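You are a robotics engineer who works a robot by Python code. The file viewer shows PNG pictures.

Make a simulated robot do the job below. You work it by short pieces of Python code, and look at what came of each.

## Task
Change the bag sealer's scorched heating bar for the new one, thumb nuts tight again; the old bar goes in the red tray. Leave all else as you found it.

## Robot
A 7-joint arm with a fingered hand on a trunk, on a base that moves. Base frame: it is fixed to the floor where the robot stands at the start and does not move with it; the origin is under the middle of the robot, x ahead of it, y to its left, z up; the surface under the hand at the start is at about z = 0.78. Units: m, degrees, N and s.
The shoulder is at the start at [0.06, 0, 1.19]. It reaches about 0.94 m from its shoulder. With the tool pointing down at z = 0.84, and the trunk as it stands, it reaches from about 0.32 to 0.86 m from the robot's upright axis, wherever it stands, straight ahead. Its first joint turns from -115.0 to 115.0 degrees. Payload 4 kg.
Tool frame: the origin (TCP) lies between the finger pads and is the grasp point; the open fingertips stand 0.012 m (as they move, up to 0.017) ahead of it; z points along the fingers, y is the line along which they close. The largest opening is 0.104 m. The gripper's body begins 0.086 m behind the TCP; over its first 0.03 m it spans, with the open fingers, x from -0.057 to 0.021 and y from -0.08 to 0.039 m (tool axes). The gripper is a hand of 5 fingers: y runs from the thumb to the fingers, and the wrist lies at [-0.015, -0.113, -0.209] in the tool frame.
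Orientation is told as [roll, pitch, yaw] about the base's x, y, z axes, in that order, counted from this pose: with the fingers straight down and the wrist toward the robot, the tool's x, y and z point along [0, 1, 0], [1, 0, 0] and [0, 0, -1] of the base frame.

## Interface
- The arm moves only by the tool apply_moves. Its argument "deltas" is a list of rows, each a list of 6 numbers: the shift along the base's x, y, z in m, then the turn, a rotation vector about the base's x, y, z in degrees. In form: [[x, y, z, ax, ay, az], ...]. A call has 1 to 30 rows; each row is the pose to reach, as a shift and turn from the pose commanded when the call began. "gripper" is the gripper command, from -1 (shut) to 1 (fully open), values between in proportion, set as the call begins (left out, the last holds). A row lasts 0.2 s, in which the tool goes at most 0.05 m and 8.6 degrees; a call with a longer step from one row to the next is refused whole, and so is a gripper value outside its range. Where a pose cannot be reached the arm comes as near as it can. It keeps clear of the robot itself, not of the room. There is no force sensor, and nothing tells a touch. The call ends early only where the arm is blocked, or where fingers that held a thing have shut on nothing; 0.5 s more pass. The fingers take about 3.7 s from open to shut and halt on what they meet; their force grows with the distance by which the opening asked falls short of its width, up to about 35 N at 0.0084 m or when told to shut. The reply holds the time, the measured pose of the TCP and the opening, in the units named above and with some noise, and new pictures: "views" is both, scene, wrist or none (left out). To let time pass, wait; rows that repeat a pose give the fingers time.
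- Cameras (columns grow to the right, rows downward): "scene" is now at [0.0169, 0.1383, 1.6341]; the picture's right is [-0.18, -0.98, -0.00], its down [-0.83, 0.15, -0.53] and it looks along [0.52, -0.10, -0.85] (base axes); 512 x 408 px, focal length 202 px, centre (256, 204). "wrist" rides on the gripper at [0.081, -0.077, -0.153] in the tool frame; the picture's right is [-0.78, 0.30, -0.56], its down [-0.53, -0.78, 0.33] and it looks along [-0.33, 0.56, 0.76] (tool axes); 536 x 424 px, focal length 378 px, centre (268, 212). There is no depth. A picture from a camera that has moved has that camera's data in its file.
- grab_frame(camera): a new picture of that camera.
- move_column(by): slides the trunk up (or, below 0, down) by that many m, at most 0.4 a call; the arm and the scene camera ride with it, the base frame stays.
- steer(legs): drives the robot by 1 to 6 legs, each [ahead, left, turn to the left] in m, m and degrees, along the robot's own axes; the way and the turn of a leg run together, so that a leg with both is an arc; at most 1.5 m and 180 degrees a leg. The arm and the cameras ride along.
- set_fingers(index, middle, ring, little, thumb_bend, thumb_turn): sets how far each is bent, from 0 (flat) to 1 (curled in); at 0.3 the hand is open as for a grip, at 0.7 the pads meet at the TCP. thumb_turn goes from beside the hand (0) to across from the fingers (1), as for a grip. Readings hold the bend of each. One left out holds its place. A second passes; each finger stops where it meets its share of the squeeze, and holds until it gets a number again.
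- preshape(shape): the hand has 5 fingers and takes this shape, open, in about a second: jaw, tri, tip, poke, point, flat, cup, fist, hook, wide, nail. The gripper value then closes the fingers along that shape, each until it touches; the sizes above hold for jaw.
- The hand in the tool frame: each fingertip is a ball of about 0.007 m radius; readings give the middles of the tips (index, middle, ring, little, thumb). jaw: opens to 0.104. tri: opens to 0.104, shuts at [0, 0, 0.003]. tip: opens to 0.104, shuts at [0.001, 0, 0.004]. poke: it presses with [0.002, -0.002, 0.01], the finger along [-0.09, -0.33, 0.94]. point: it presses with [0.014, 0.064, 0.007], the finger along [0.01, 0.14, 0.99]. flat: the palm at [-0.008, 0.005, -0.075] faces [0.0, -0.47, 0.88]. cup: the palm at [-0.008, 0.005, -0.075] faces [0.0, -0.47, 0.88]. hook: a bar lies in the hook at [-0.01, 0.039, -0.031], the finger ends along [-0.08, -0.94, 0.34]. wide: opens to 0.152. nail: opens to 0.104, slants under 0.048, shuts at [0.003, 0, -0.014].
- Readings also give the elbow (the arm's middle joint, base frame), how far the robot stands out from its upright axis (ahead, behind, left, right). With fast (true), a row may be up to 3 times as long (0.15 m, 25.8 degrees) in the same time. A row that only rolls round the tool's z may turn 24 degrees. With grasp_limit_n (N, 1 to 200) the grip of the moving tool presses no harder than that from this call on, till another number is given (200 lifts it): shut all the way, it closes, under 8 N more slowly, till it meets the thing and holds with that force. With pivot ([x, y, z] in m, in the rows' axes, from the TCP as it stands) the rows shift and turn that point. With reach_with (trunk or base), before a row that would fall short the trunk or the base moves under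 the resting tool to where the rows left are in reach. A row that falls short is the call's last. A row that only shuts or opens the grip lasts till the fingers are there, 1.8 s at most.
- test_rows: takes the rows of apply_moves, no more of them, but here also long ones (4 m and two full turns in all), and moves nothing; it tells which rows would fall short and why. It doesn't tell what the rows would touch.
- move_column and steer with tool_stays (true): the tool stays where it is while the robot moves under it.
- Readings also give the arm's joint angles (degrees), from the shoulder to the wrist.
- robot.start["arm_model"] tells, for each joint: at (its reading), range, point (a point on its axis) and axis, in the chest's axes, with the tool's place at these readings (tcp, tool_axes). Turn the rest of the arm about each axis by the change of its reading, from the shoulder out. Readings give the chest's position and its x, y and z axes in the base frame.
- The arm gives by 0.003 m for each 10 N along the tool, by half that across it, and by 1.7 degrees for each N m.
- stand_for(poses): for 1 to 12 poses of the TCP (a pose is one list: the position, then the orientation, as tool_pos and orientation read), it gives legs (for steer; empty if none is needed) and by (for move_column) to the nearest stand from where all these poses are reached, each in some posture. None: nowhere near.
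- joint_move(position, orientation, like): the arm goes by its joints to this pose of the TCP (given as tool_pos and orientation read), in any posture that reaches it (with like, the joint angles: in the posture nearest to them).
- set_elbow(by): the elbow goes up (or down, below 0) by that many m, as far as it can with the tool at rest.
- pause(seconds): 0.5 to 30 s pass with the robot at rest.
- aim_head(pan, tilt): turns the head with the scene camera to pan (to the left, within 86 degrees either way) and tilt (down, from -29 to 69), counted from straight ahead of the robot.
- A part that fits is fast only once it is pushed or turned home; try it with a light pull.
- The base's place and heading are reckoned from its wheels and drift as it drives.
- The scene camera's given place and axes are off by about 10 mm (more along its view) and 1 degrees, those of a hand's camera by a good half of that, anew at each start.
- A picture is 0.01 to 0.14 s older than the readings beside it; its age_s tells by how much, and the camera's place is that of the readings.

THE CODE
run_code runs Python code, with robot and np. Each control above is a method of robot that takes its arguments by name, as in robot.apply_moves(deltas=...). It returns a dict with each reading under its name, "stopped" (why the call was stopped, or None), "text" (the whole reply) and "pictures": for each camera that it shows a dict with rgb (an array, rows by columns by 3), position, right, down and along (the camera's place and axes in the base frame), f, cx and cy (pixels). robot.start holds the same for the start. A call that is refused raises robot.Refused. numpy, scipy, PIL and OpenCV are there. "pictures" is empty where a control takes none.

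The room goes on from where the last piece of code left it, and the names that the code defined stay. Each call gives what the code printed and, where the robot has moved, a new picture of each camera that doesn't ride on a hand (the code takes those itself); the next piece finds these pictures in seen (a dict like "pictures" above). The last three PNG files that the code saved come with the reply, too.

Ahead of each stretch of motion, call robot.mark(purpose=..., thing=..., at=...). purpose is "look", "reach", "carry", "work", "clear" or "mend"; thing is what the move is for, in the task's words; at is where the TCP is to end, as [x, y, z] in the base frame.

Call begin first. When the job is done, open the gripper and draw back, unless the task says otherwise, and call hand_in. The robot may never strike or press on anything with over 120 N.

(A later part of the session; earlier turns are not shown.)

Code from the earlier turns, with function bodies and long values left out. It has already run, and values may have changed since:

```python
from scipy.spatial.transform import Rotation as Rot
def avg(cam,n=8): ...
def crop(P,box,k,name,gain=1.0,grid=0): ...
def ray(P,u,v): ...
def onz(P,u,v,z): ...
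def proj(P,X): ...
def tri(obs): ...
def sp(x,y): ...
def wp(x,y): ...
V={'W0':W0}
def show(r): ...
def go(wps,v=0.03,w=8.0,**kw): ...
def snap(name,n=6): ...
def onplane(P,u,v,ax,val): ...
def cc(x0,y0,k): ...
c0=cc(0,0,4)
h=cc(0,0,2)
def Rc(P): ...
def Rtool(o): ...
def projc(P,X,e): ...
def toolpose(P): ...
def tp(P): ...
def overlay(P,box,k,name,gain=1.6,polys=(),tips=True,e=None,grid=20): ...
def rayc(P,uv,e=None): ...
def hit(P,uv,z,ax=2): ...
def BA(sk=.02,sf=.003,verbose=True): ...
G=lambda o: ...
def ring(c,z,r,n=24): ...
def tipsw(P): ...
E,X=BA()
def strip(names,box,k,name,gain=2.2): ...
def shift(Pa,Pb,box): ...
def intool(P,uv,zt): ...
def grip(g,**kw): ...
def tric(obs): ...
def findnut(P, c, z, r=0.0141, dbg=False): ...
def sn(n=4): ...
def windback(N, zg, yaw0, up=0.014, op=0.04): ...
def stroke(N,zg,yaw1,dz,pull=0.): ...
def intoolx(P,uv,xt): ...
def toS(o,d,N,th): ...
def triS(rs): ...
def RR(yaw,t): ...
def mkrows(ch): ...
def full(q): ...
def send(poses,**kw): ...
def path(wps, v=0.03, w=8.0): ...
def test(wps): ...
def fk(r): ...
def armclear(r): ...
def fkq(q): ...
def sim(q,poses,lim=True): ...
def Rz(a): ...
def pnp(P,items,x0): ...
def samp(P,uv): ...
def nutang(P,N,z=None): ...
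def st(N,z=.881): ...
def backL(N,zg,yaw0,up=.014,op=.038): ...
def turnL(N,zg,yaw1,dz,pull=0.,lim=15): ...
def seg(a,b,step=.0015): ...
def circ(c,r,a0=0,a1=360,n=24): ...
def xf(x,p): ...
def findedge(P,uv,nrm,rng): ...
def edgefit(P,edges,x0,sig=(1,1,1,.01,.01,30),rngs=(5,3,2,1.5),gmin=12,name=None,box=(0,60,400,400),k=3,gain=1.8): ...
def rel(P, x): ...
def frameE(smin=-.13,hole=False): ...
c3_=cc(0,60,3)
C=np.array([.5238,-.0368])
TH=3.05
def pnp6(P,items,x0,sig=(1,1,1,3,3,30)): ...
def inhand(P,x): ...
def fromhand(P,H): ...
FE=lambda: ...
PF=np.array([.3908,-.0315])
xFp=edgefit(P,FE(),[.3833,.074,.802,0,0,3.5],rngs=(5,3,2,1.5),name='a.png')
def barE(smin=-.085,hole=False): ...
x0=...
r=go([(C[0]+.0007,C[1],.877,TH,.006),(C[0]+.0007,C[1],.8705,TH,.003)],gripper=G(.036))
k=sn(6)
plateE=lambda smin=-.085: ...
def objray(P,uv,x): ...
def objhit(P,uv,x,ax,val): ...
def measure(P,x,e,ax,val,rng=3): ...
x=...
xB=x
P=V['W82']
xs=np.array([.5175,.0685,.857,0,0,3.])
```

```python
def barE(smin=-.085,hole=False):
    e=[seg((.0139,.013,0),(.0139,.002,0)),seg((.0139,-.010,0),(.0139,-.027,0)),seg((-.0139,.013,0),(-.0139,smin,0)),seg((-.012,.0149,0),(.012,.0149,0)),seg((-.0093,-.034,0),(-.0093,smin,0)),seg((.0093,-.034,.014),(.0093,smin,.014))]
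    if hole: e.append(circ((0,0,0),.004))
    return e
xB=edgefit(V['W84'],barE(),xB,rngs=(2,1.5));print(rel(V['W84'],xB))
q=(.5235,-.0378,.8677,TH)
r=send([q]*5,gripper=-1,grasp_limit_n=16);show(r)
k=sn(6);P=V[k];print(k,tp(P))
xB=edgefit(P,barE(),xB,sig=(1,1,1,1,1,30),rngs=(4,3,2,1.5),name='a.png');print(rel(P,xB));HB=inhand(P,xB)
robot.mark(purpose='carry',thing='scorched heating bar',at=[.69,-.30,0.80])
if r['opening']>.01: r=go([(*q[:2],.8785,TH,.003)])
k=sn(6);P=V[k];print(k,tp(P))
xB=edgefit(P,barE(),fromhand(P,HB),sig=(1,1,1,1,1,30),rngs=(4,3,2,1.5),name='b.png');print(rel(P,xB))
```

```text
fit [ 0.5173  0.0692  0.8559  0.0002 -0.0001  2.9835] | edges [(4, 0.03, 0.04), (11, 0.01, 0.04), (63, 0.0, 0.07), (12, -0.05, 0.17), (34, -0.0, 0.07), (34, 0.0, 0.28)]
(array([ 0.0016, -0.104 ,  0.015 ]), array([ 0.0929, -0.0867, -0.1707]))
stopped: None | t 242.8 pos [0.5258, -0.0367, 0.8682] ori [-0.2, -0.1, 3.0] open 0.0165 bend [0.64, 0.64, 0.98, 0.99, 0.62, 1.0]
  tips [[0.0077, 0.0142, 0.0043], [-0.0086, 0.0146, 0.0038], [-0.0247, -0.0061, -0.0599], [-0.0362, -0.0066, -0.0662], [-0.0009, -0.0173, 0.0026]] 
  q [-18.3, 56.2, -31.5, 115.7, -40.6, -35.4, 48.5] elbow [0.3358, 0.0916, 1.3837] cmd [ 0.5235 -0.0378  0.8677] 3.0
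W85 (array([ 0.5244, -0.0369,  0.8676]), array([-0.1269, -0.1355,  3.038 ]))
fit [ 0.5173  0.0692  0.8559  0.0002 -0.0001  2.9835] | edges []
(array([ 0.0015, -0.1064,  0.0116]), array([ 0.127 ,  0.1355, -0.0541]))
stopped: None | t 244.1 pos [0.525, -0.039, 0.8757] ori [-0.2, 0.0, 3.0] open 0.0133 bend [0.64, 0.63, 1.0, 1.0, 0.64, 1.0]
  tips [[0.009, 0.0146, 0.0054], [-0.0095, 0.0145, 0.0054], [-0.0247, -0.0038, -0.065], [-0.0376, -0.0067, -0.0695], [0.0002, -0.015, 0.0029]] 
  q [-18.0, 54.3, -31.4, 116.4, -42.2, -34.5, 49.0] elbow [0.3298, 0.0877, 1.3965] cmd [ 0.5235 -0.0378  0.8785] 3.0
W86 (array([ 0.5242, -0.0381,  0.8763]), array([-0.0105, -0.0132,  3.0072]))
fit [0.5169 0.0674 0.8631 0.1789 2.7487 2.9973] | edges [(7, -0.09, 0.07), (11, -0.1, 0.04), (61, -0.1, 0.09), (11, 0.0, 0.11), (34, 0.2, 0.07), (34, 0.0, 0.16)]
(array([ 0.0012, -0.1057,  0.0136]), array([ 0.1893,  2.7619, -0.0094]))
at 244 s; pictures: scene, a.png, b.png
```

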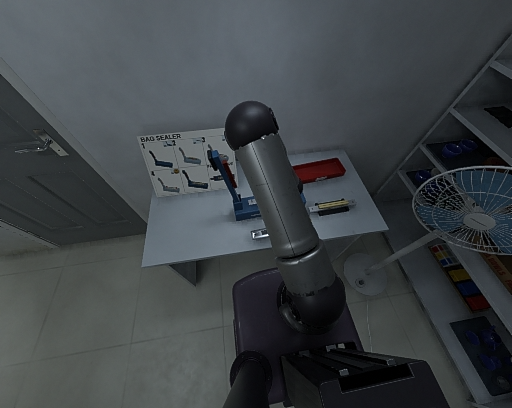

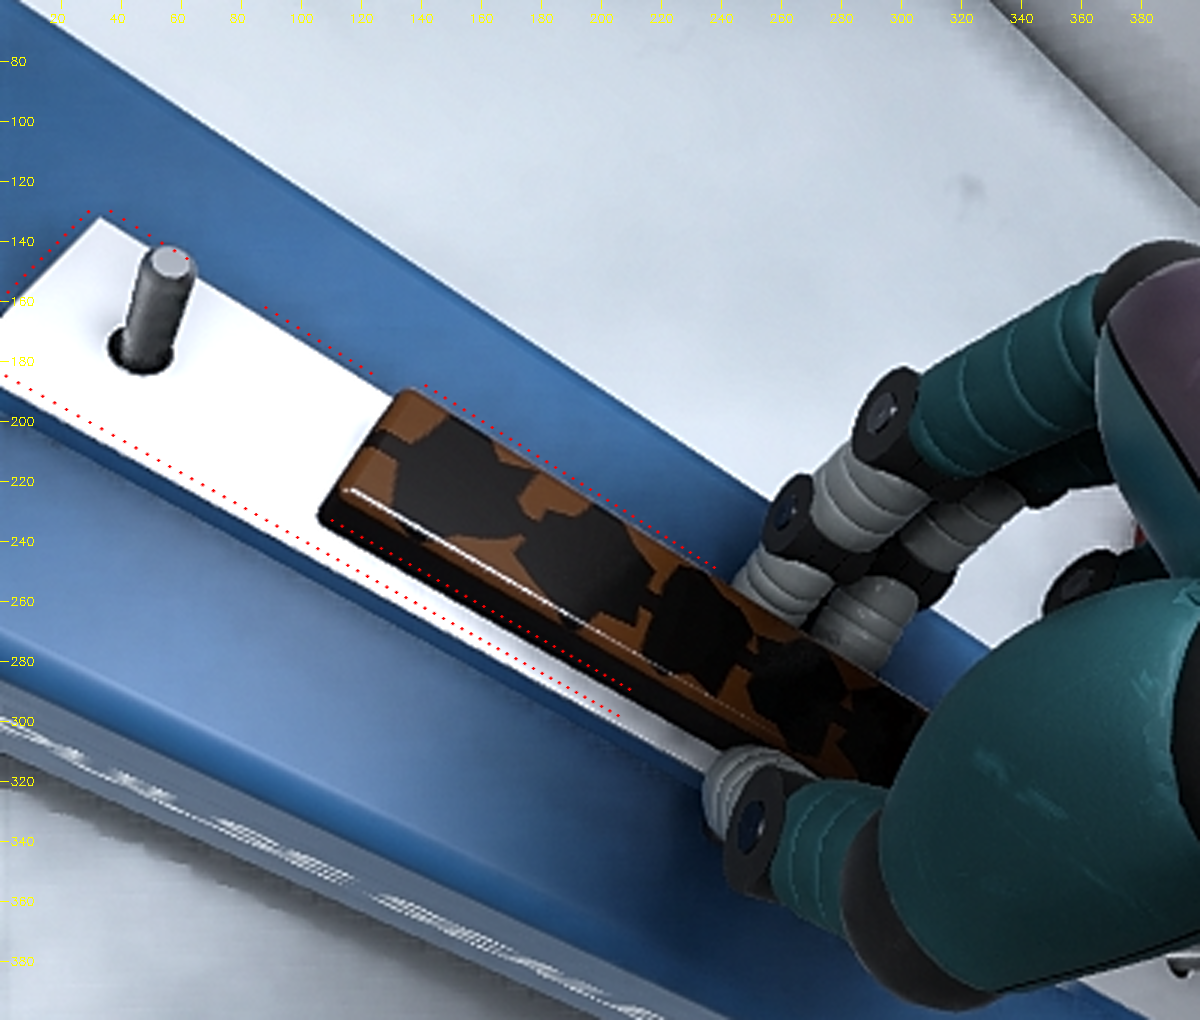

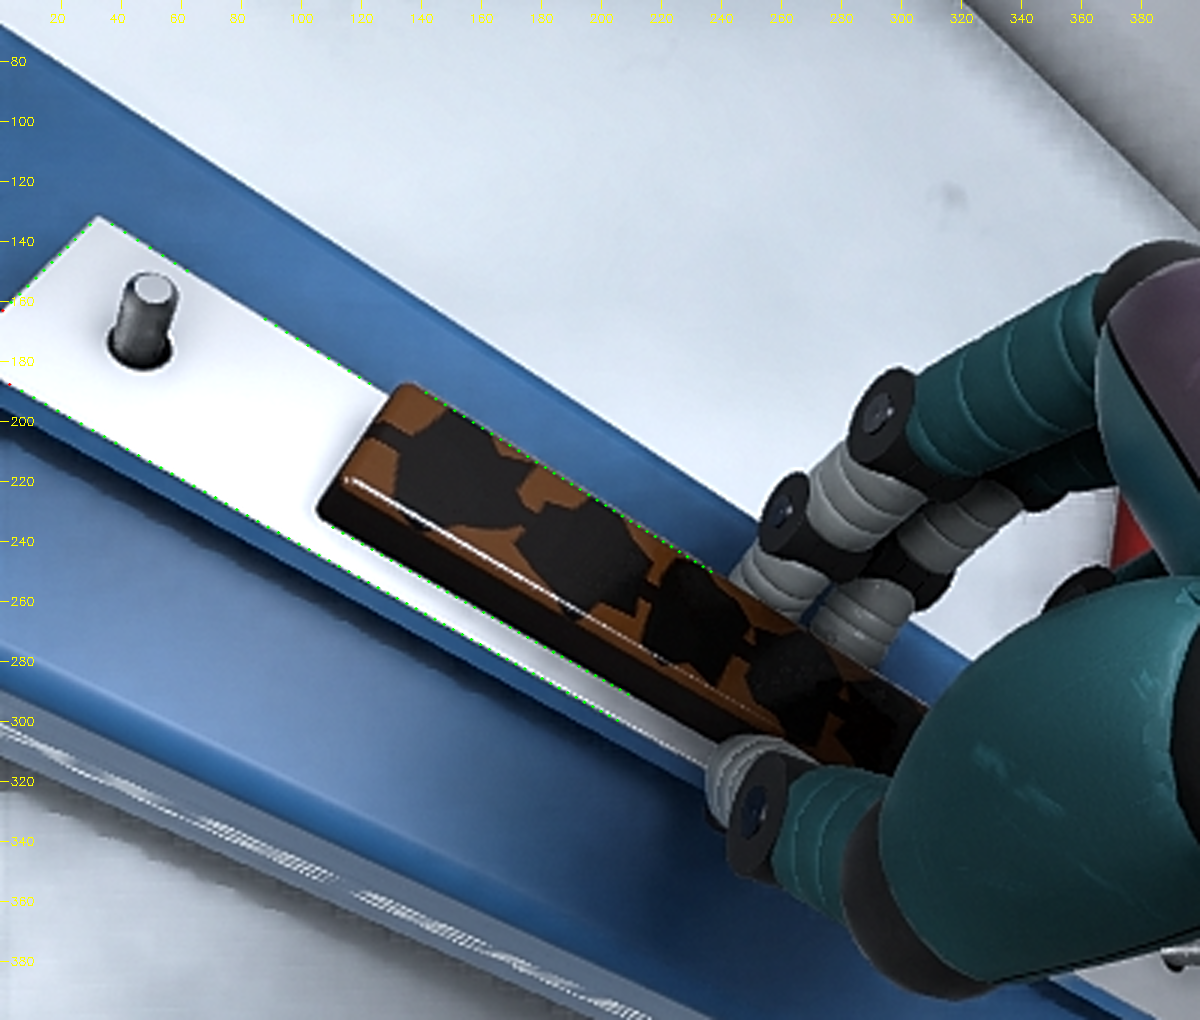

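```python
HB=inhand(P,xB)
r=go([(.5238,-.0378,.9055,TH,.004)])
k=sn(8);P=V[k];print(k,tp(P))
xB=edgefit(P,barE(hole=True),fromhand(P,HB),sig=(1,1,1,1,1,30),rngs=(4,3,2,1.5),name='b.png',box=(0,60,460,424));print(rel(P,xB));HB=inhand(P,xB)
strip(['W85','W86',k],(340,340,450,424),5,'a.png',2)
for nm,a,b in [('BL',c0(738,76),h(234,85)),('FL',c0(634,266),h(266,265)),('BR',h(670,257),h(622,153)),]:
    print(nm,tric([('W0',a),('W1',b)]))
TC=[hit(V['W1'],h(*p),.824) for p in [(234,85),(266,265),(622,153),(667,279)]];print(np.array(TC),np.mean(TC,0))
print('floor',hit(V['W1'],h(256,138),.782),hit(V['W1'],h(594,186),.782))
```

```text
stopped: None | t 245.9 pos [0.5239, -0.038, 0.9039] ori [-0.1, 0.0, 3.1] open 0.0136 bend [0.65, 0.64, 1.0, 1.0, 0.63, 1.0]
  tips [[0.0084, 0.0128, 0.0042], [-0.0083, 0.0152, 0.0043], [-0.0247, -0.0038, -0.065], [-0.0376, -0.0067, -0.0695], [0.0001, -0.0164, 0.0028]] 
  q [-17.9, 49.2, -31.8, 117.7, -47.3, -31.7, 51.8] elbow [0.3117, 0.079, 1.4209] cmd [ 0.5238 -0.0378  0.9055] 3.0
W87 (array([ 0.5226, -0.0383,  0.9042]), array([-0.1434,  0.1056,  3.0872]))
fit [ 0.5052  0.0628  0.9088  2.6749 12.1111  5.6385] | edges [(7, -0.08, 0.04), (11, -0.02, 0.08), (59, -0.01, 0.21), (8, -0.18, 0.41), (34, -0.01, 0.08), (32, 0.04, 0.33), (9, -0.1, 0.84)]
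(array([ 0.0082, -0.1024,  0.0018]), array([ 2.8165, 11.9992,  2.5808]))
BL (array([ 0.7388, -0.1709,  0.8191]), [0.0011, 0.0011])
FL (array([ 0.6431, -0.1814,  0.8068]), [0.001, 0.001])
BR (array([ 0.7709, -0.4592,  0.8165]), [0.001, 0.001])
[[ 0.7356 -0.17    0.824 ]
 [ 0.6316 -0.1747  0.824 ]
 [ 0.762  -0.4491  0.824 ]
 [ 0.6581 -0.4596  0.824 ]] [ 0.6968 -0.3133  0.824 ]
floor [ 0.7402 -0.1927  0.782 ] [ 0.7631 -0.4559  0.782 ]
at 246 s; pictures: scene, b.png, a.png
```

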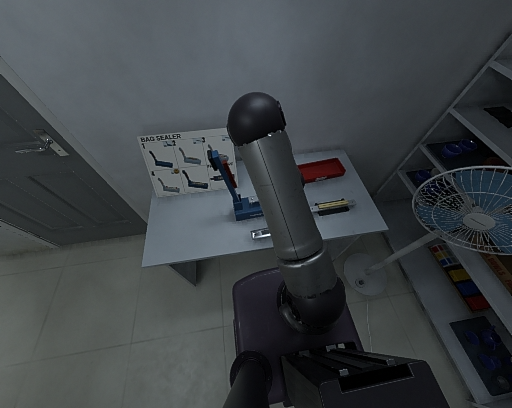

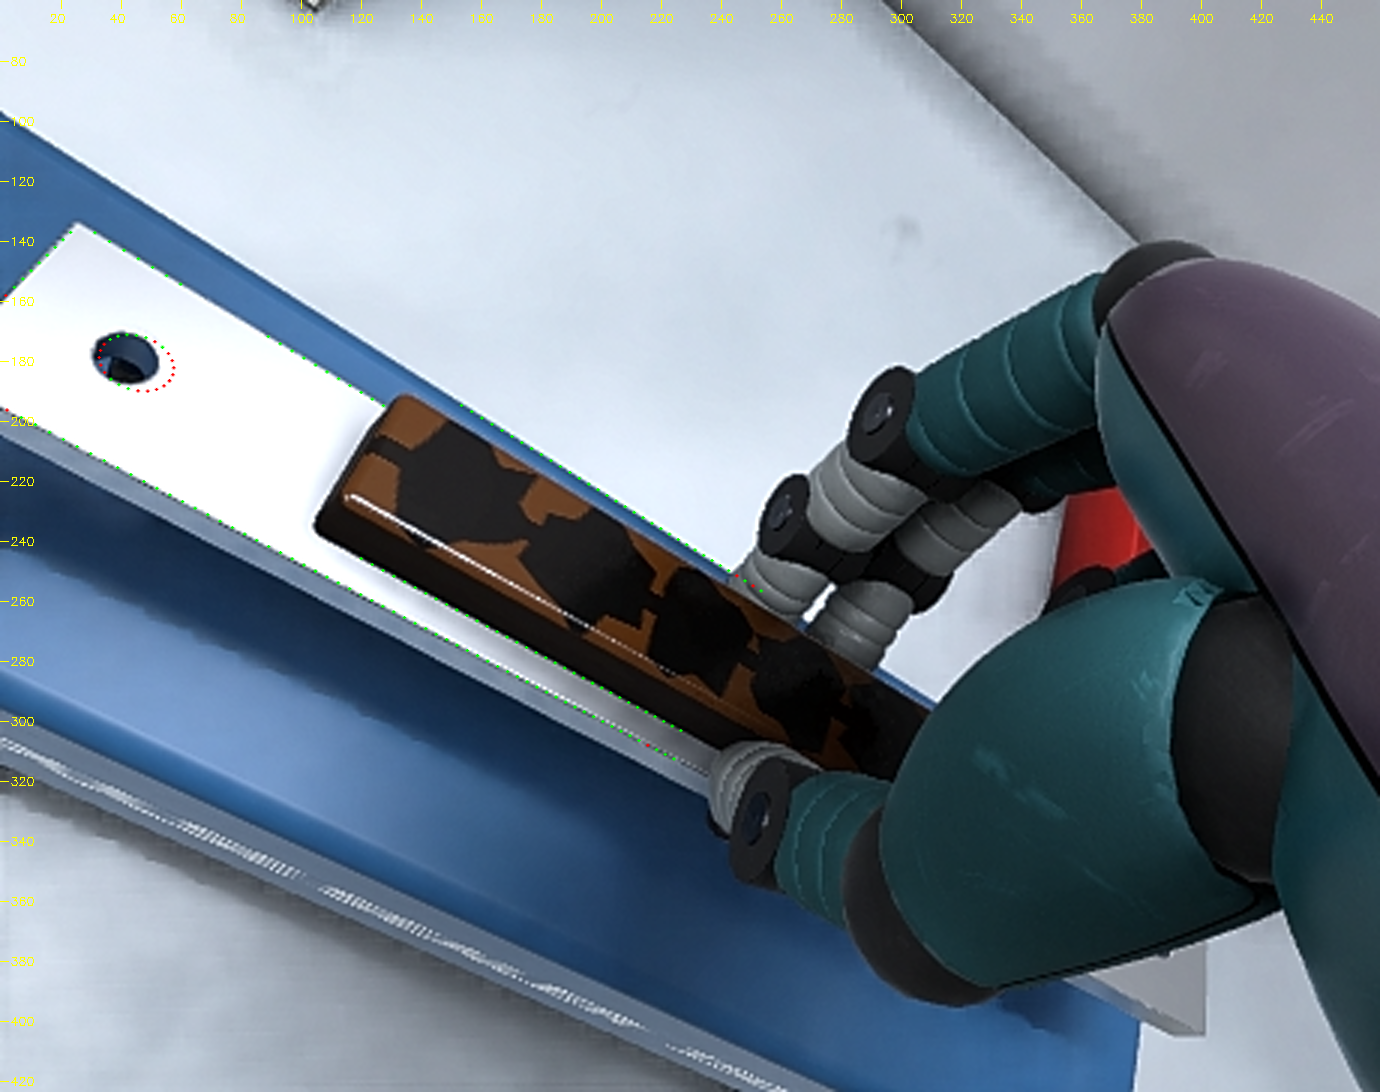

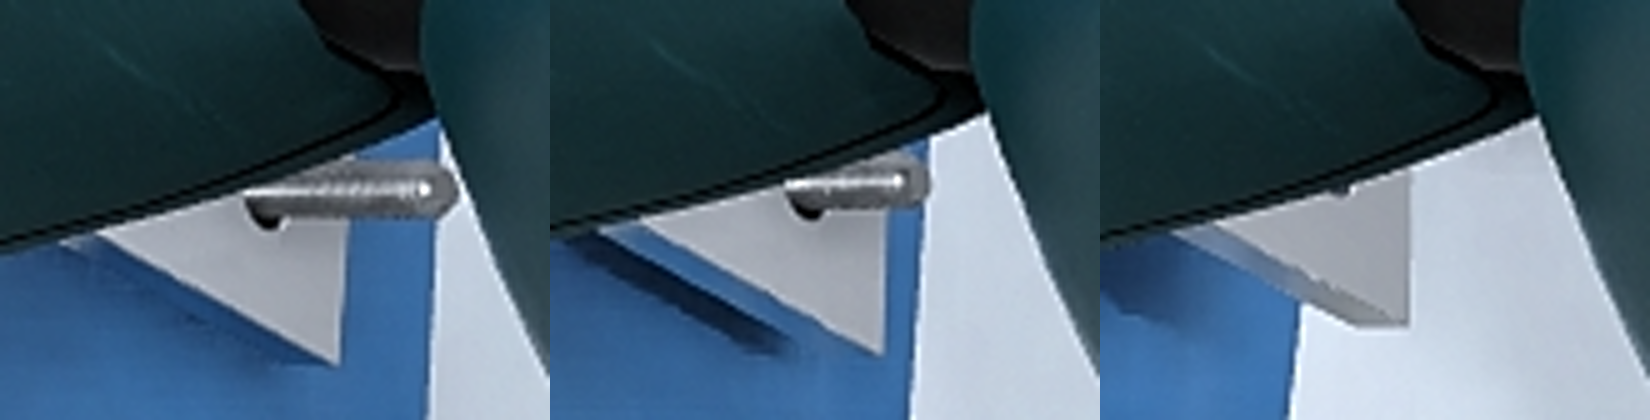

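```python
cR=cc(340,340,5)
rightB=lambda:[seg((-.0139,-.195,0),(-.0139,-.223,0)),seg((-.012,-.225,0),(-.003,-.225,0))]
x0=pnp6(P,[((0,0,0),c3_(126,358)),((.014,.015,0),c3_(77,222)),((-.014,-.225,0),cR(1409-1100,323))],[.516,.068,.89,0,0,4],sig=(1,1,.002,1,1,3))
xB=edgefit(P,barE(hole=True)+rightB(),x0,sig=(1,1,1,1,1,30),rngs=(2,1.5,1.5));print(rel(P,xB));HB=inhand(P,xB)
for kk,cr in [('W85',(339,366)),('W86',(882-550,356))]:
    x=edgefit(V[kk],barE()+rightB(),pnp6(V[kk],[((0,0,0),c3_(140,348)),((.014,.015,0),c3_(99,216)),((-.014,-.225,0),cR(*cr))],[.516,.068,toolpose(V[kk])[0][2]-.013,0,0,3],sig=(1,1,.002,.3,1,3)),sig=(1,1,1,1,1,30),rngs=(2,1.5,1.5));print(rel(V[kk],x))
TC=np.array([hit(V['W1'],h(*p),.817) for p in [(234,85),(266,265),(622,153),(667,279)]]);print(TC,TC.mean(0))
TR=np.array([.7015,-.3165])
wp_=[(.56,-.09,.915,3.3),(.68,-.29,.90,3.8),(*TR,.852,3.9,.02)]
assert test(wp_+[(*TR,.80,3.9)])
r=go(wp_,v=.035)
k=sn(6);P=V[k];print(k,tp(P))
xB=fromhand(P,HB);print(xB)
overlay(P,(0,0,536,424),2,'a.png',1.8,[TC[[0,1,3,2]]],tips=False);
```

```text
fit [0.511  0.0667 0.8942 1.2681 2.905  4.7901] | edges [(7, 0.2, 0.07), (11, -0.1, 0.07), (60, -0.01, 0.09), (8, 0.1, 0.11), (34, -0.0, 0.09), (34, 0.0, 0.15), (24, 0.4, 0.16), (16, 0.16, 0.35), (6, -0.0, 0.11)]
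(array([ 0.0023, -0.1054,  0.0125]), array([1.4084, 2.7951, 1.7097]))
fit [ 0.5164  0.0681  0.8543 -0.9118 -0.0282  2.712 ] | edges [(5, 0.3, 0.65), (11, -0.0, 0.07), (61, 0.0, 0.09), (10, -0.0, 0.03), (34, -0.0, 0.08), (33, -0.0, 0.2), (18, 0.09, 0.09), (6, -0.05, 0.15)]
(array([ 0.003 , -0.1055,  0.0116]), array([-0.7856,  0.108 , -0.3258]))
fit [ 0.5171  0.0677  0.8623 -0.8152  2.2422  2.6279] | edges [(7, -0.0, 0.12), (11, -0.2, 0.08), (61, -0.1, 0.11), (10, 0.01, 0.13), (34, 0.2, 0.09), (34, 0.0, 0.25), (18, 0.1, 0.15), (6, -0.07, 0.21)]
(array([ 0.0016, -0.1062,  0.0126]), array([-0.8048,  2.2555, -0.3789]))
[[ 0.7421 -0.1723  0.817 ]
 [ 0.6359 -0.1771  0.817 ]
 [ 0.7691 -0.4574  0.817 ]
 [ 0.6629 -0.4681  0.817 ]] [ 0.7025 -0.3187  0.817 ]
every row is in reach
stopped: None | t 249.3 pos [0.7001, -0.3154, 0.8509] ori [0.0, 0.1, 3.8] open 0.0131 bend [0.66, 0.64, 1.0, 1.0, 0.63, 1.0]
  tips [[0.009, 0.012, 0.0041], [-0.0078, 0.0142, 0.0038], [-0.0254, -0.0044, -0.0664], [-0.0376, -0.0067, -0.0695], [0.0, -0.0167, 0.003]] 
  q [18.8, 81.8, -34.9, 48.3, -95.1, -43.6, 99.3] elbow [0.3886, -0.1093, 1.2388] cmd [ 0.7015 -0.3165  0.852 ] 3.9
W88 (array([ 0.7005, -0.3139,  0.85  ]), array([0.2163, 0.172 , 3.7936]))
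[ 0.6876 -0.209   0.8406  1.6301  2.9605  5.5141]
at 249 s; pictures: scene, a.png
```

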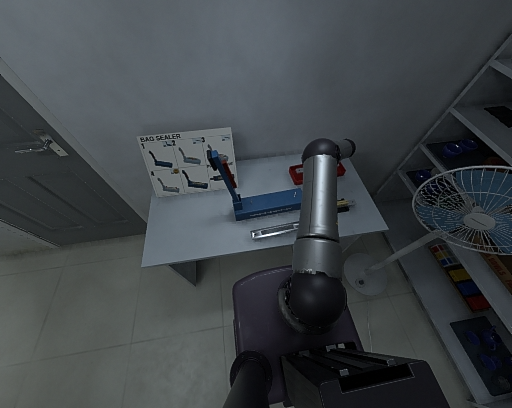

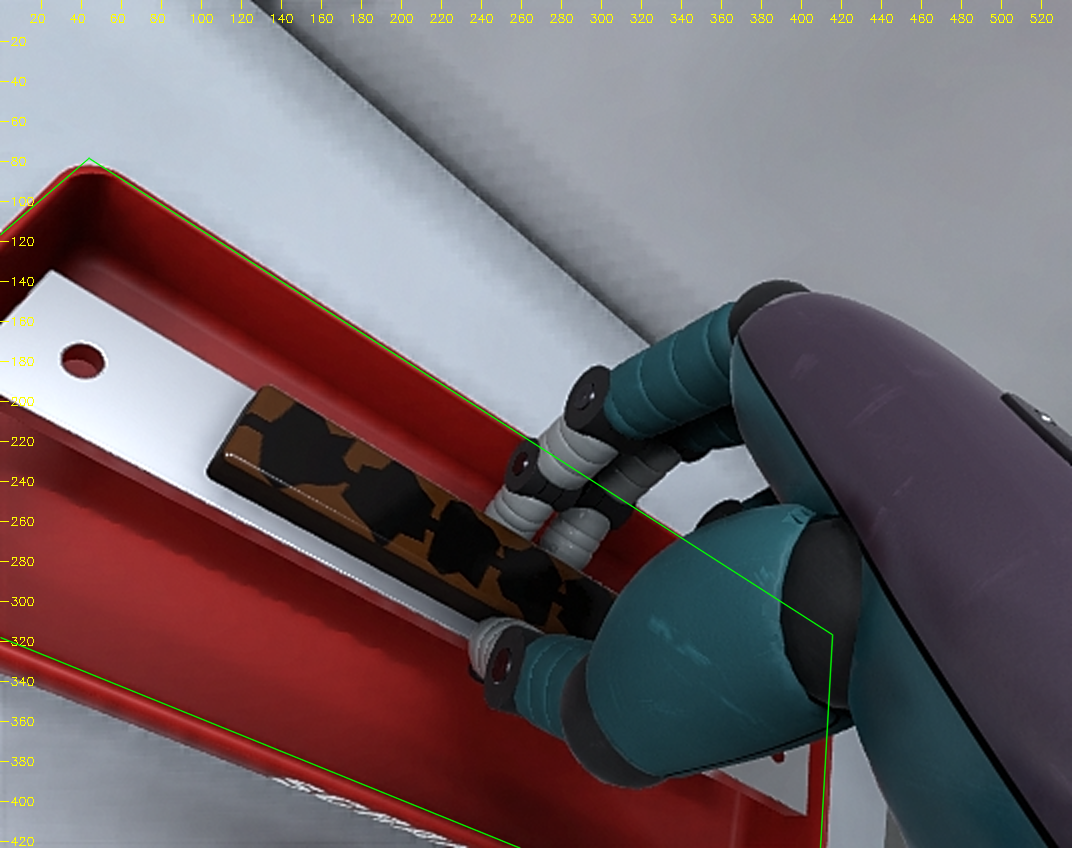

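```python
TR=np.array([.7005,-.3185])
r=go([(*TR,.812,3.9,.014),(*TR,.8005,3.9,.004)])
k=sn(6);P=V[k];print(k,tp(P))
xB=edgefit(P,barE(hole=True)+rightB(),fromhand(P,HB),sig=(1,1,1,1,1,30),rngs=(5,3,2,1.5),name='b.png',box=(0,60,460,424));print(rel(P,xB))
```

```text
stopped: None | t 250.9 pos [0.7009, -0.3175, 0.8022] ori [0.0, 0.0, 3.8] open 0.0121 bend [0.65, 0.65, 1.0, 1.0, 0.63, 1.0]
  tips [[0.0103, 0.0117, 0.0031], [-0.0078, 0.0142, 0.0038], [-0.0254, -0.0044, -0.0664], [-0.0376, -0.0067, -0.0695], [-0.0001, -0.0169, 0.0033]] 
  q [20.6, 88.0, -33.9, 43.1, -93.3, -41.5, 98.1] elbow [0.3883, -0.1209, 1.2005] cmd [ 0.7005 -0.3185  0.8005] 3.9
W89 (array([ 0.7006, -0.3179,  0.802 ]), array([0.111 , 0.0229, 3.7667]))
fit [ 0.6868 -0.2129  0.7891 -0.5701  1.2871  5.2437] | edges [(7, 0.2, 0.05), (11, 0.0, 0.05), (59, -0.1, 0.13), (7, 0.0, 0.11), (34, -0.0, 0.1), (33, 0.07, 0.18), (24, 0.33, 0.16), (18, 0.13, 0.16), (6, -0.0, 0.14)]
(array([ 0.0038, -0.106 ,  0.012 ]), array([-0.6818,  1.267 ,  1.4746]))
at 251 s; pictures: scene, b.png
```

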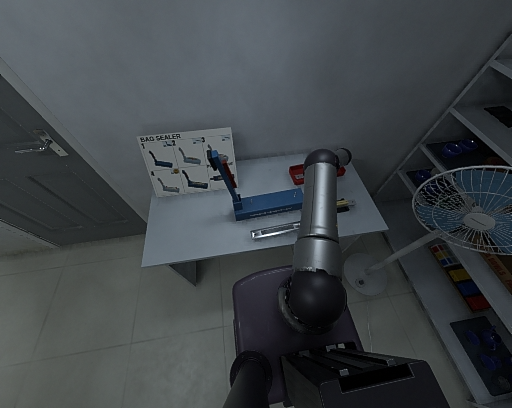

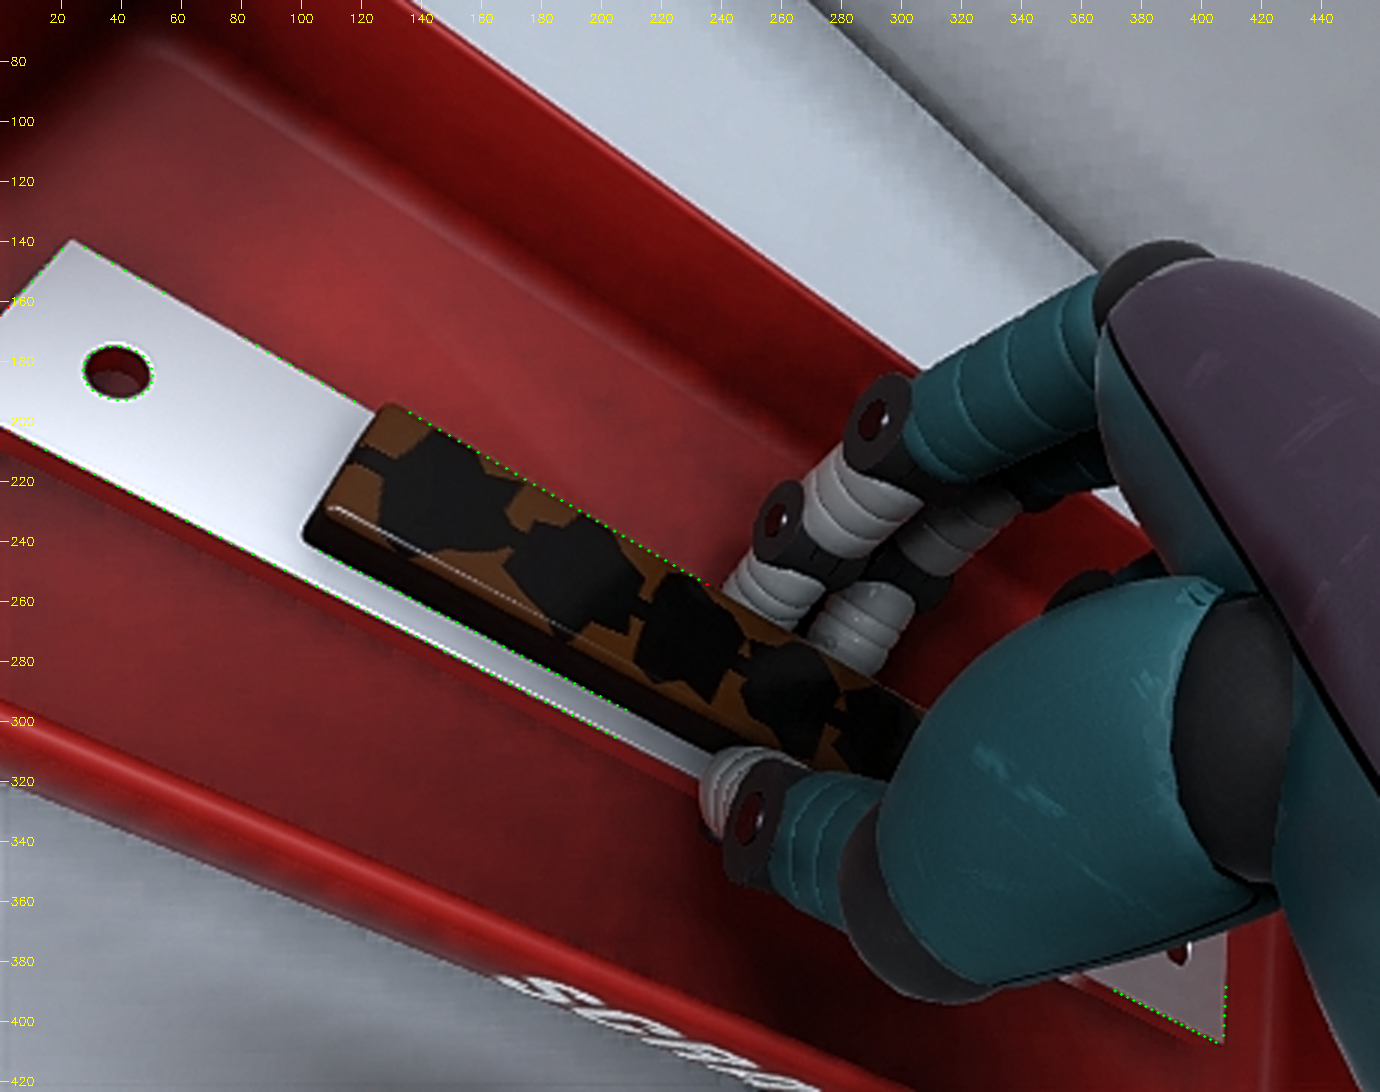

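```python
robot.mark(purpose='clear',thing='scorched heating bar',at=[*TR,0.85])
r=send([(*TR,.8022,3.9)]*4+path([(*TR,.806,3.9),(*TR,.85,3.9,.015)]),gripper=G(.038));show(r)
k=sn(8);kOld=k;crop(V[k],(0,0,536,424),2,'a.png',1.8,20)
NB=np.array([.4742,-.3225])
robot.mark(purpose='reach',thing='new heating bar',at=[*NB,0.816])
r=go([(.67,-.319,.862,3.6),(.50,-.322,.86,2.2),(*NB,.842,1.9,.014)],v=.035)
k=sn(8);P=V[k];print(k,tp(P))
xN=edgefit(P,plateE(-.12)+[circ((0,0,0),.0039)],[.4707,-.2199,.802,0,0,1.9],rngs=(6,4,3,2,1.5),name='b.png',box=(0,60,460,424));print(rel(P,xN))
```

```text
stopped: None | t 253.1 pos [0.6998, -0.3173, 0.8496] ori [0.0, 0.1, 3.7] open 0.0391 bend [0.55, 0.55, 0.95, 0.96, 0.55, 1.0]
  tips [[0.0086, 0.0263, 0.004], [-0.0093, 0.0265, 0.004], [-0.0251, -0.0075, -0.0551], [-0.0372, -0.0082, -0.061], [0.001, -0.0269, 0.0033]] 
  q [18.8, 81.9, -35.5, 48.4, -94.4, -43.9, 99.0] elbow [0.3886, -0.1107, 1.2385] cmd [ 0.7005 -0.3185  0.85  ] 3.9
stopped: None | t 255.4 pos [0.475, -0.3214, 0.843] ori [0.3, 0.0, 1.8] open 0.0391 bend [0.55, 0.55, 0.95, 0.96, 0.55, 1.0]
  tips [[0.0086, 0.0263, 0.004], [-0.0093, 0.0265, 0.004], [-0.0251, -0.0075, -0.0551], [-0.0371, -0.0089, -0.0615], [0.001, -0.0269, 0.0033]] 
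  q [26.2, 64.6, -29.6, 94.7, -74.9, -47.9, 51.0] elbow [0.3429, -0.1406, 1.3399] cmd [ 0.4742 -0.3225  0.842 ] 1.9
W91 (array([ 0.4749, -0.321 ,  0.8428]), array([0.3652, 0.1333, 1.7399]))
fit [ 0.471  -0.2197  0.7983 -0.     -0.0001  1.6089] | edges [(7, 0.01, 0.03), (11, 0.11, 0.07), (82, 0.0, 0.11), (15, -0.01, 0.12), (24, -0.1, 0.14)]
(array([ 0.0011, -0.1013,  0.0445]), array([-0.3649, -0.1343, -0.1301]))
at 255 s; pictures: scene, a.png, b.png
```

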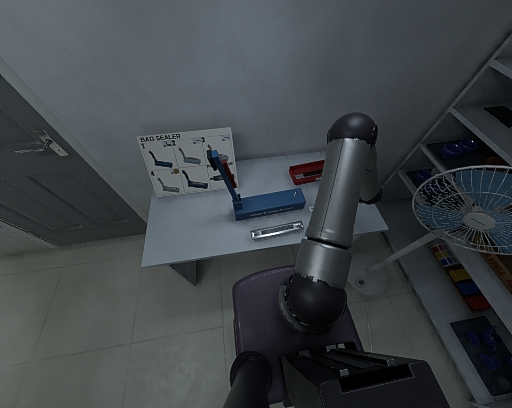

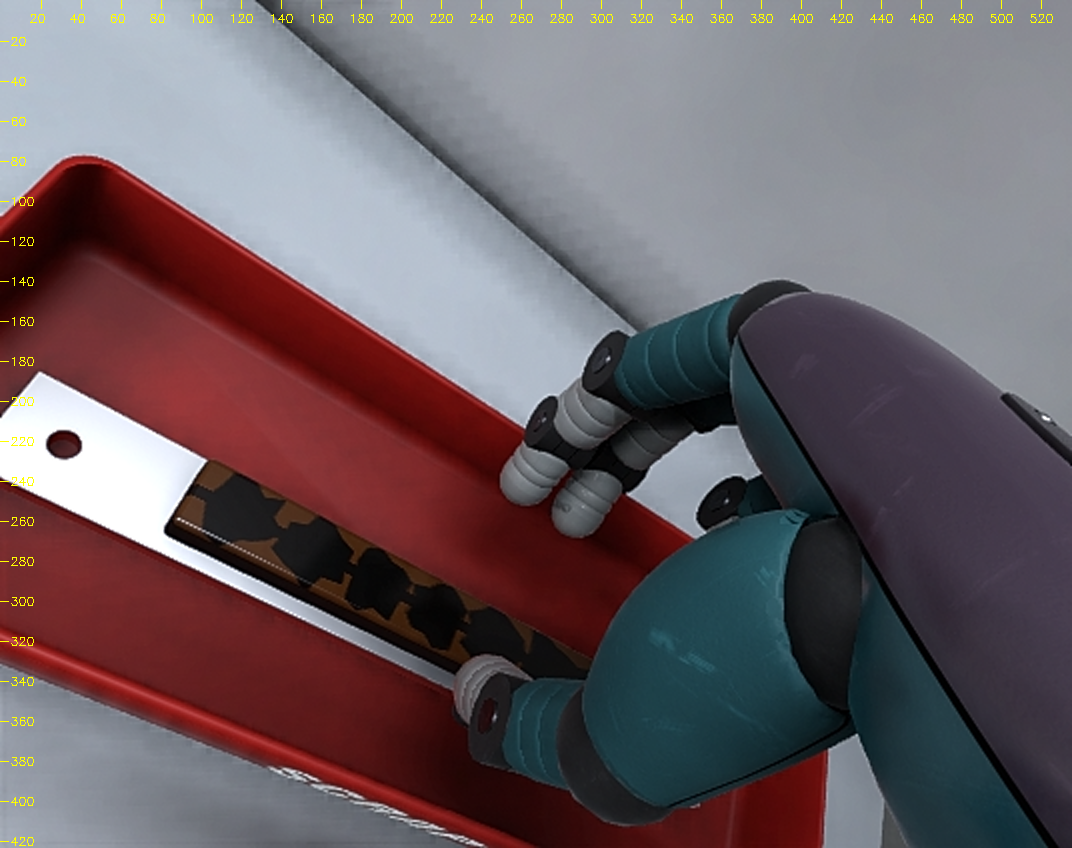

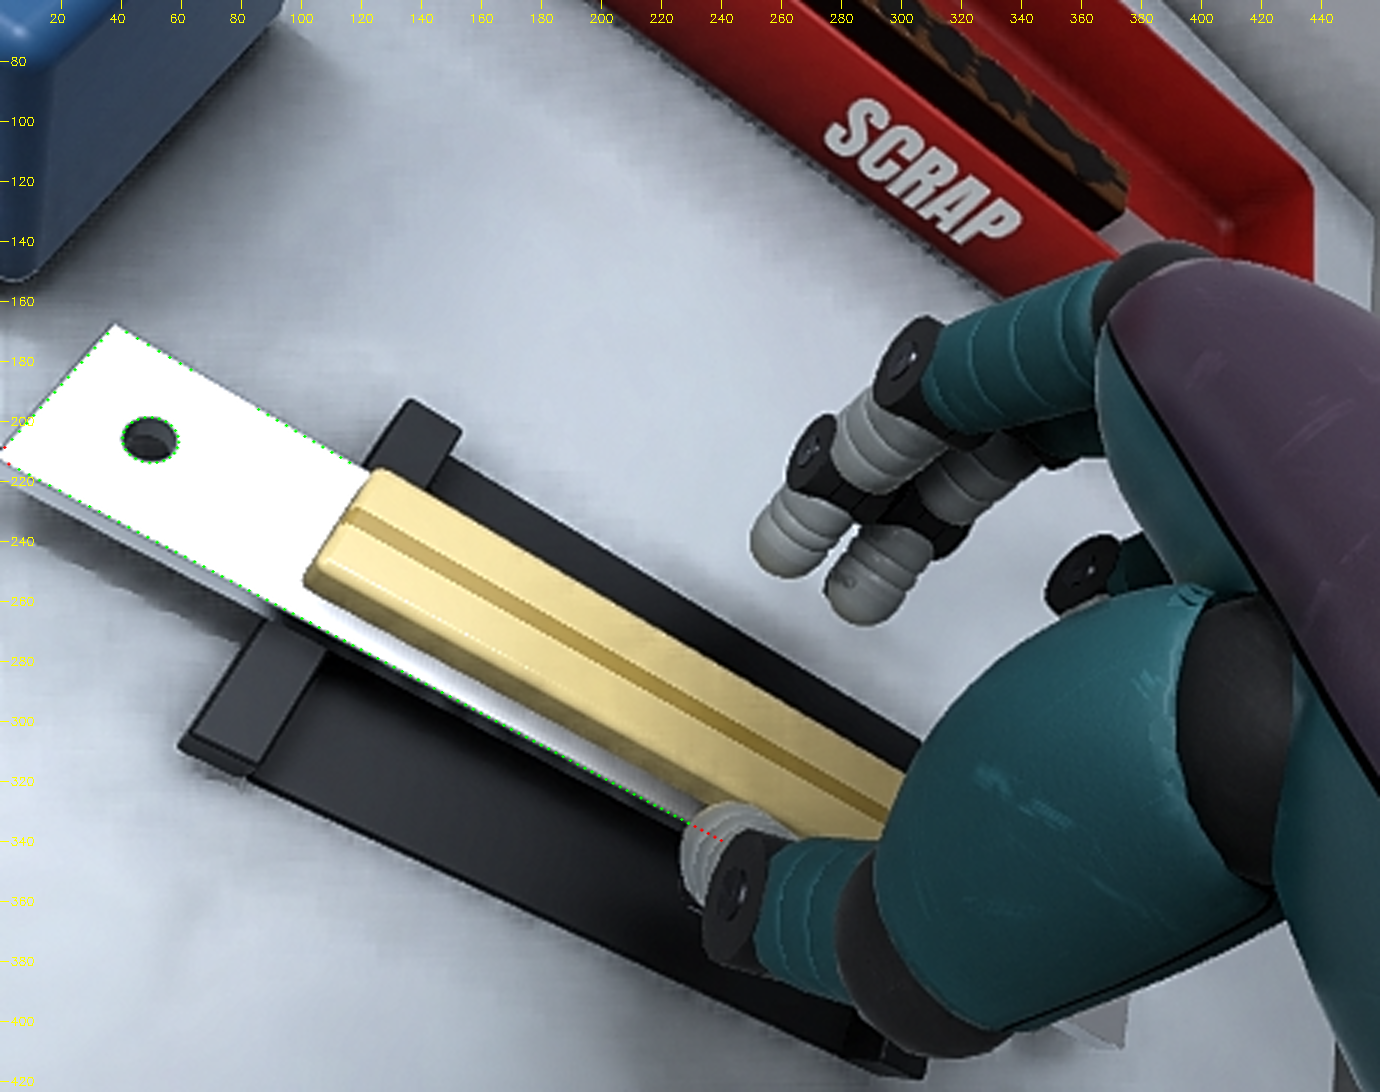

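```python
def cornerfit(P,items,x0,sig): 
    x=pnp6(P,items,x0,sig);return x,np.round(projc(P,xf(x,np.array([i[0] for i in items])),E)-np.array([i[1] for i in items]),1).ravel()
for kk,it in [('W85',[((0,0,0),c3_(140,350)),((.014,.015,0),c3_(99,216)),((-.014,-.225,0),cR(339,366))]),('W89',[((0,0,0),c3_(118,372)),((.014,.015,0),c3_(72,239)),((-.014,-.225,0),c3_(1224,1045))]),('W91',[((0,0,0),c3_(150,439)),((.014,.015,0),c3_(115,323)),((-.014,-.225,0),c3_(1125,1048))])]:
    P=V[kk];p=toolpose(P)[0]
    x,res=cornerfit(P,it,[p[0],p[1]+.105,p[2]-.02,0,0,3],(1,1,1,.01,.01,5));print(kk,x,res,rel(P,x)[0])
    for nm,e,ax in [('back',seg((.014,-.010,0),(.014,-.025,0)),0),('front L',seg((-.014,.005,0),(-.014,-.02,0)),0),('front M',seg((-.014,-.06,0),(-.014,-.085,0)),0),('front R',seg((-.014,-.208,0),(-.014,-.222,0)),0),('endL',seg((0,.015,0),(.012,.015,0)),1),('endR',seg((-.012,-.225,0),(-.004,-.225,0)),1)]:
        q=measure(P,x,e,2,0);print('   ',nm,np.round(np.median(q[:,ax]),5) if len(q) else None,end='')
    print()
```

```text
W85 [ 0.515   0.0674  0.8574 -0.0001  0.      3.1962] [ 0.5  0.3 -0.4 -0.3 -0.1  0. ] [ 0.0035 -0.1047  0.0102]
    back 0.01373    front L -0.01356    front M -0.01381    front R -0.01412    endL 0.01468    endR -0.22491
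W89 [ 0.6859 -0.2135  0.7912 -0.0002  0.0001  5.5983] [ 0.5  0.7 -0.4 -0.7 -0.2  0. ] [ 0.0044 -0.1053  0.0108]
    back 0.01361    front L -0.0135    front M -0.01382    front R -0.01394    endL 0.01481    endR -0.22465
W91 [ 0.4694 -0.2205  0.8027 -0.0001  0.      2.0347] [ 0.5  0.3 -0.5 -0.3 -0.1  0. ] [ 0.002  -0.1006  0.0401]
    back 0.01346    front L -0.01368    front M -0.01415    front R -0.01469    endL 0.01467    endR -0.22464
at 255 s; pictures: none, as the robot has not moved
```

```python
HW=.0136
def barF(smin=-.085,hole=True,right=True):
    e=[seg((HW,.013,0),(HW,.003,0)),seg((HW,-.010,0),(HW,-.027,0)),seg((-HW,.013,0),(-HW,smin,0),.003),seg((-.012,.0147,0),(.012,.0147,0))]
    if right: e+=[seg((-HW,-.2,0),(-HW,-.223,0)),seg((-.012,-.2247,0),(-.003,-.2247,0),.001)]
    if hole: e.append(circ((0,0,0),.0038))
    return e
P=V['W91'];xN=edgefit(P,barF(-.1),[.4694,-.2205,.8027,0,0,2],rngs=(2,1.5));print(rel(P,xN))
print('ridge back',np.median(measure(P,xN,seg((.009,-.05,.013),(.009,-.12,.013)),0,.009),0))
NB=np.array([.4734,-.3232])
r=go([(*NB,.821,2.0,.008),(*NB,.8150,2.0,.003)],gripper=G(.032))
k=sn(6);P=V[k];print(k,tp(P))
xN=edgefit(P,barF(),xN,rngs=(6,4,3,2,1.5),name='a.png',box=(0,60,460,424));t_,a_=rel(P,xN);print(t_,a_)
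if abs(t_[0])<.003 and abs(t_[2]-.012)<.003:
    q=(NB[0]-(t_[0]-.0008),NB[1],.8150-(t_[2]-.012),2.0)
    r=send([q]*4,gripper=-1,grasp_limit_n=18);show(r)
    k=sn(6);P=V[k];print(k,tp(P))
    xN=edgefit(P,barF(),xN,sig=(1,1,1,1,1,30),rngs=(6,4,3,2,1.5),name='b.png',box=(0,60,460,424));print(rel(P,xN));HN=inhand(P,xN)
```

```text
fit [ 0.4693 -0.2204  0.8028 -0.0002 -0.0001  1.7431] | edges [(6, 0.08, 0.06), (11, 0.09, 0.05), (36, -0.14, 0.18), (14, -0.21, 0.08), (10, 0.21, 0.27), (9, -0.03, 0.18), (24, -0.01, 0.22)]
(array([ 0.0026, -0.1007,  0.04  ]), array([-0.3654, -0.1335,  0.0041]))
ridge back [ 0.009  -0.0844  0.0153]
stopped: None | t 256.8 pos [0.4729, -0.3231, 0.8161] ori [0.3, 0.1, 1.8] open 0.0318 bend [0.58, 0.57, 0.95, 0.96, 0.58, 1.0]
  tips [[0.0088, 0.023, 0.0039], [-0.0098, 0.0237, 0.0045], [-0.0245, -0.0062, -0.056], [-0.0372, -0.0086, -0.0623], [-0.0003, -0.0242, 0.003]] 
  q [27.4, 68.4, -28.4, 92.8, -72.2, -47.8, 48.2] elbow [0.3492, -0.1481, 1.315] cmd [ 0.4734 -0.3232  0.815 ] 2.0
W92 (array([ 0.4728, -0.3228,  0.8153]), array([0.3319, 0.1539, 1.8603]))
fit [ 0.4697 -0.2203  0.8029 -0.0009 -0.0003  1.8182] | edges [(6, 0.06, 0.05), (11, 0.1, 0.05), (32, -0.1, 0.16), (15, -0.2, 0.11), (14, 0.1, 0.31), (9, 0.0, 0.17), (24, -0.05, 0.32)]
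[-0.0002 -0.1026  0.0124] [-0.3327 -0.1545 -0.0412]
stopped: None | t 258.1 pos [0.4737, -0.3228, 0.8153] ori [0.3, 0.0, 1.8] open 0.0154 bend [0.64, 0.63, 0.98, 0.99, 0.65, 1.0]
  tips [[0.0089, 0.0146, 0.004], [-0.0092, 0.0158, 0.0048], [-0.0252, -0.0072, -0.0585], [-0.0361, -0.0083, -0.0647], [0.0001, -0.0145, 0.0038]] 
  q [27.4, 68.5, -28.3, 92.7, -72.0, -47.7, 48.1] elbow [0.3492, -0.1481, 1.315] cmd [ 0.4744 -0.3232  0.8146] 2.0
W93 (array([ 0.4737, -0.3231,  0.8145]), array([ 0.2762, -0.0219,  1.8143]))
fit [ 0.4695 -0.2208  0.8011 -0.689   0.973   1.3092] | edges [(6, 0.0, 0.06), (11, -0.1, 0.04), (31, -0.11, 0.18), (14, 0.0, 0.05), (15, 0.18, 0.26), (9, -0.01, 0.17), (24, -0.1, 0.21)]
(array([ 0.0016, -0.1025,  0.0122]), array([-0.9655,  0.9924, -0.5098]))
at 258 s; pictures: scene, a.png, b.png
```

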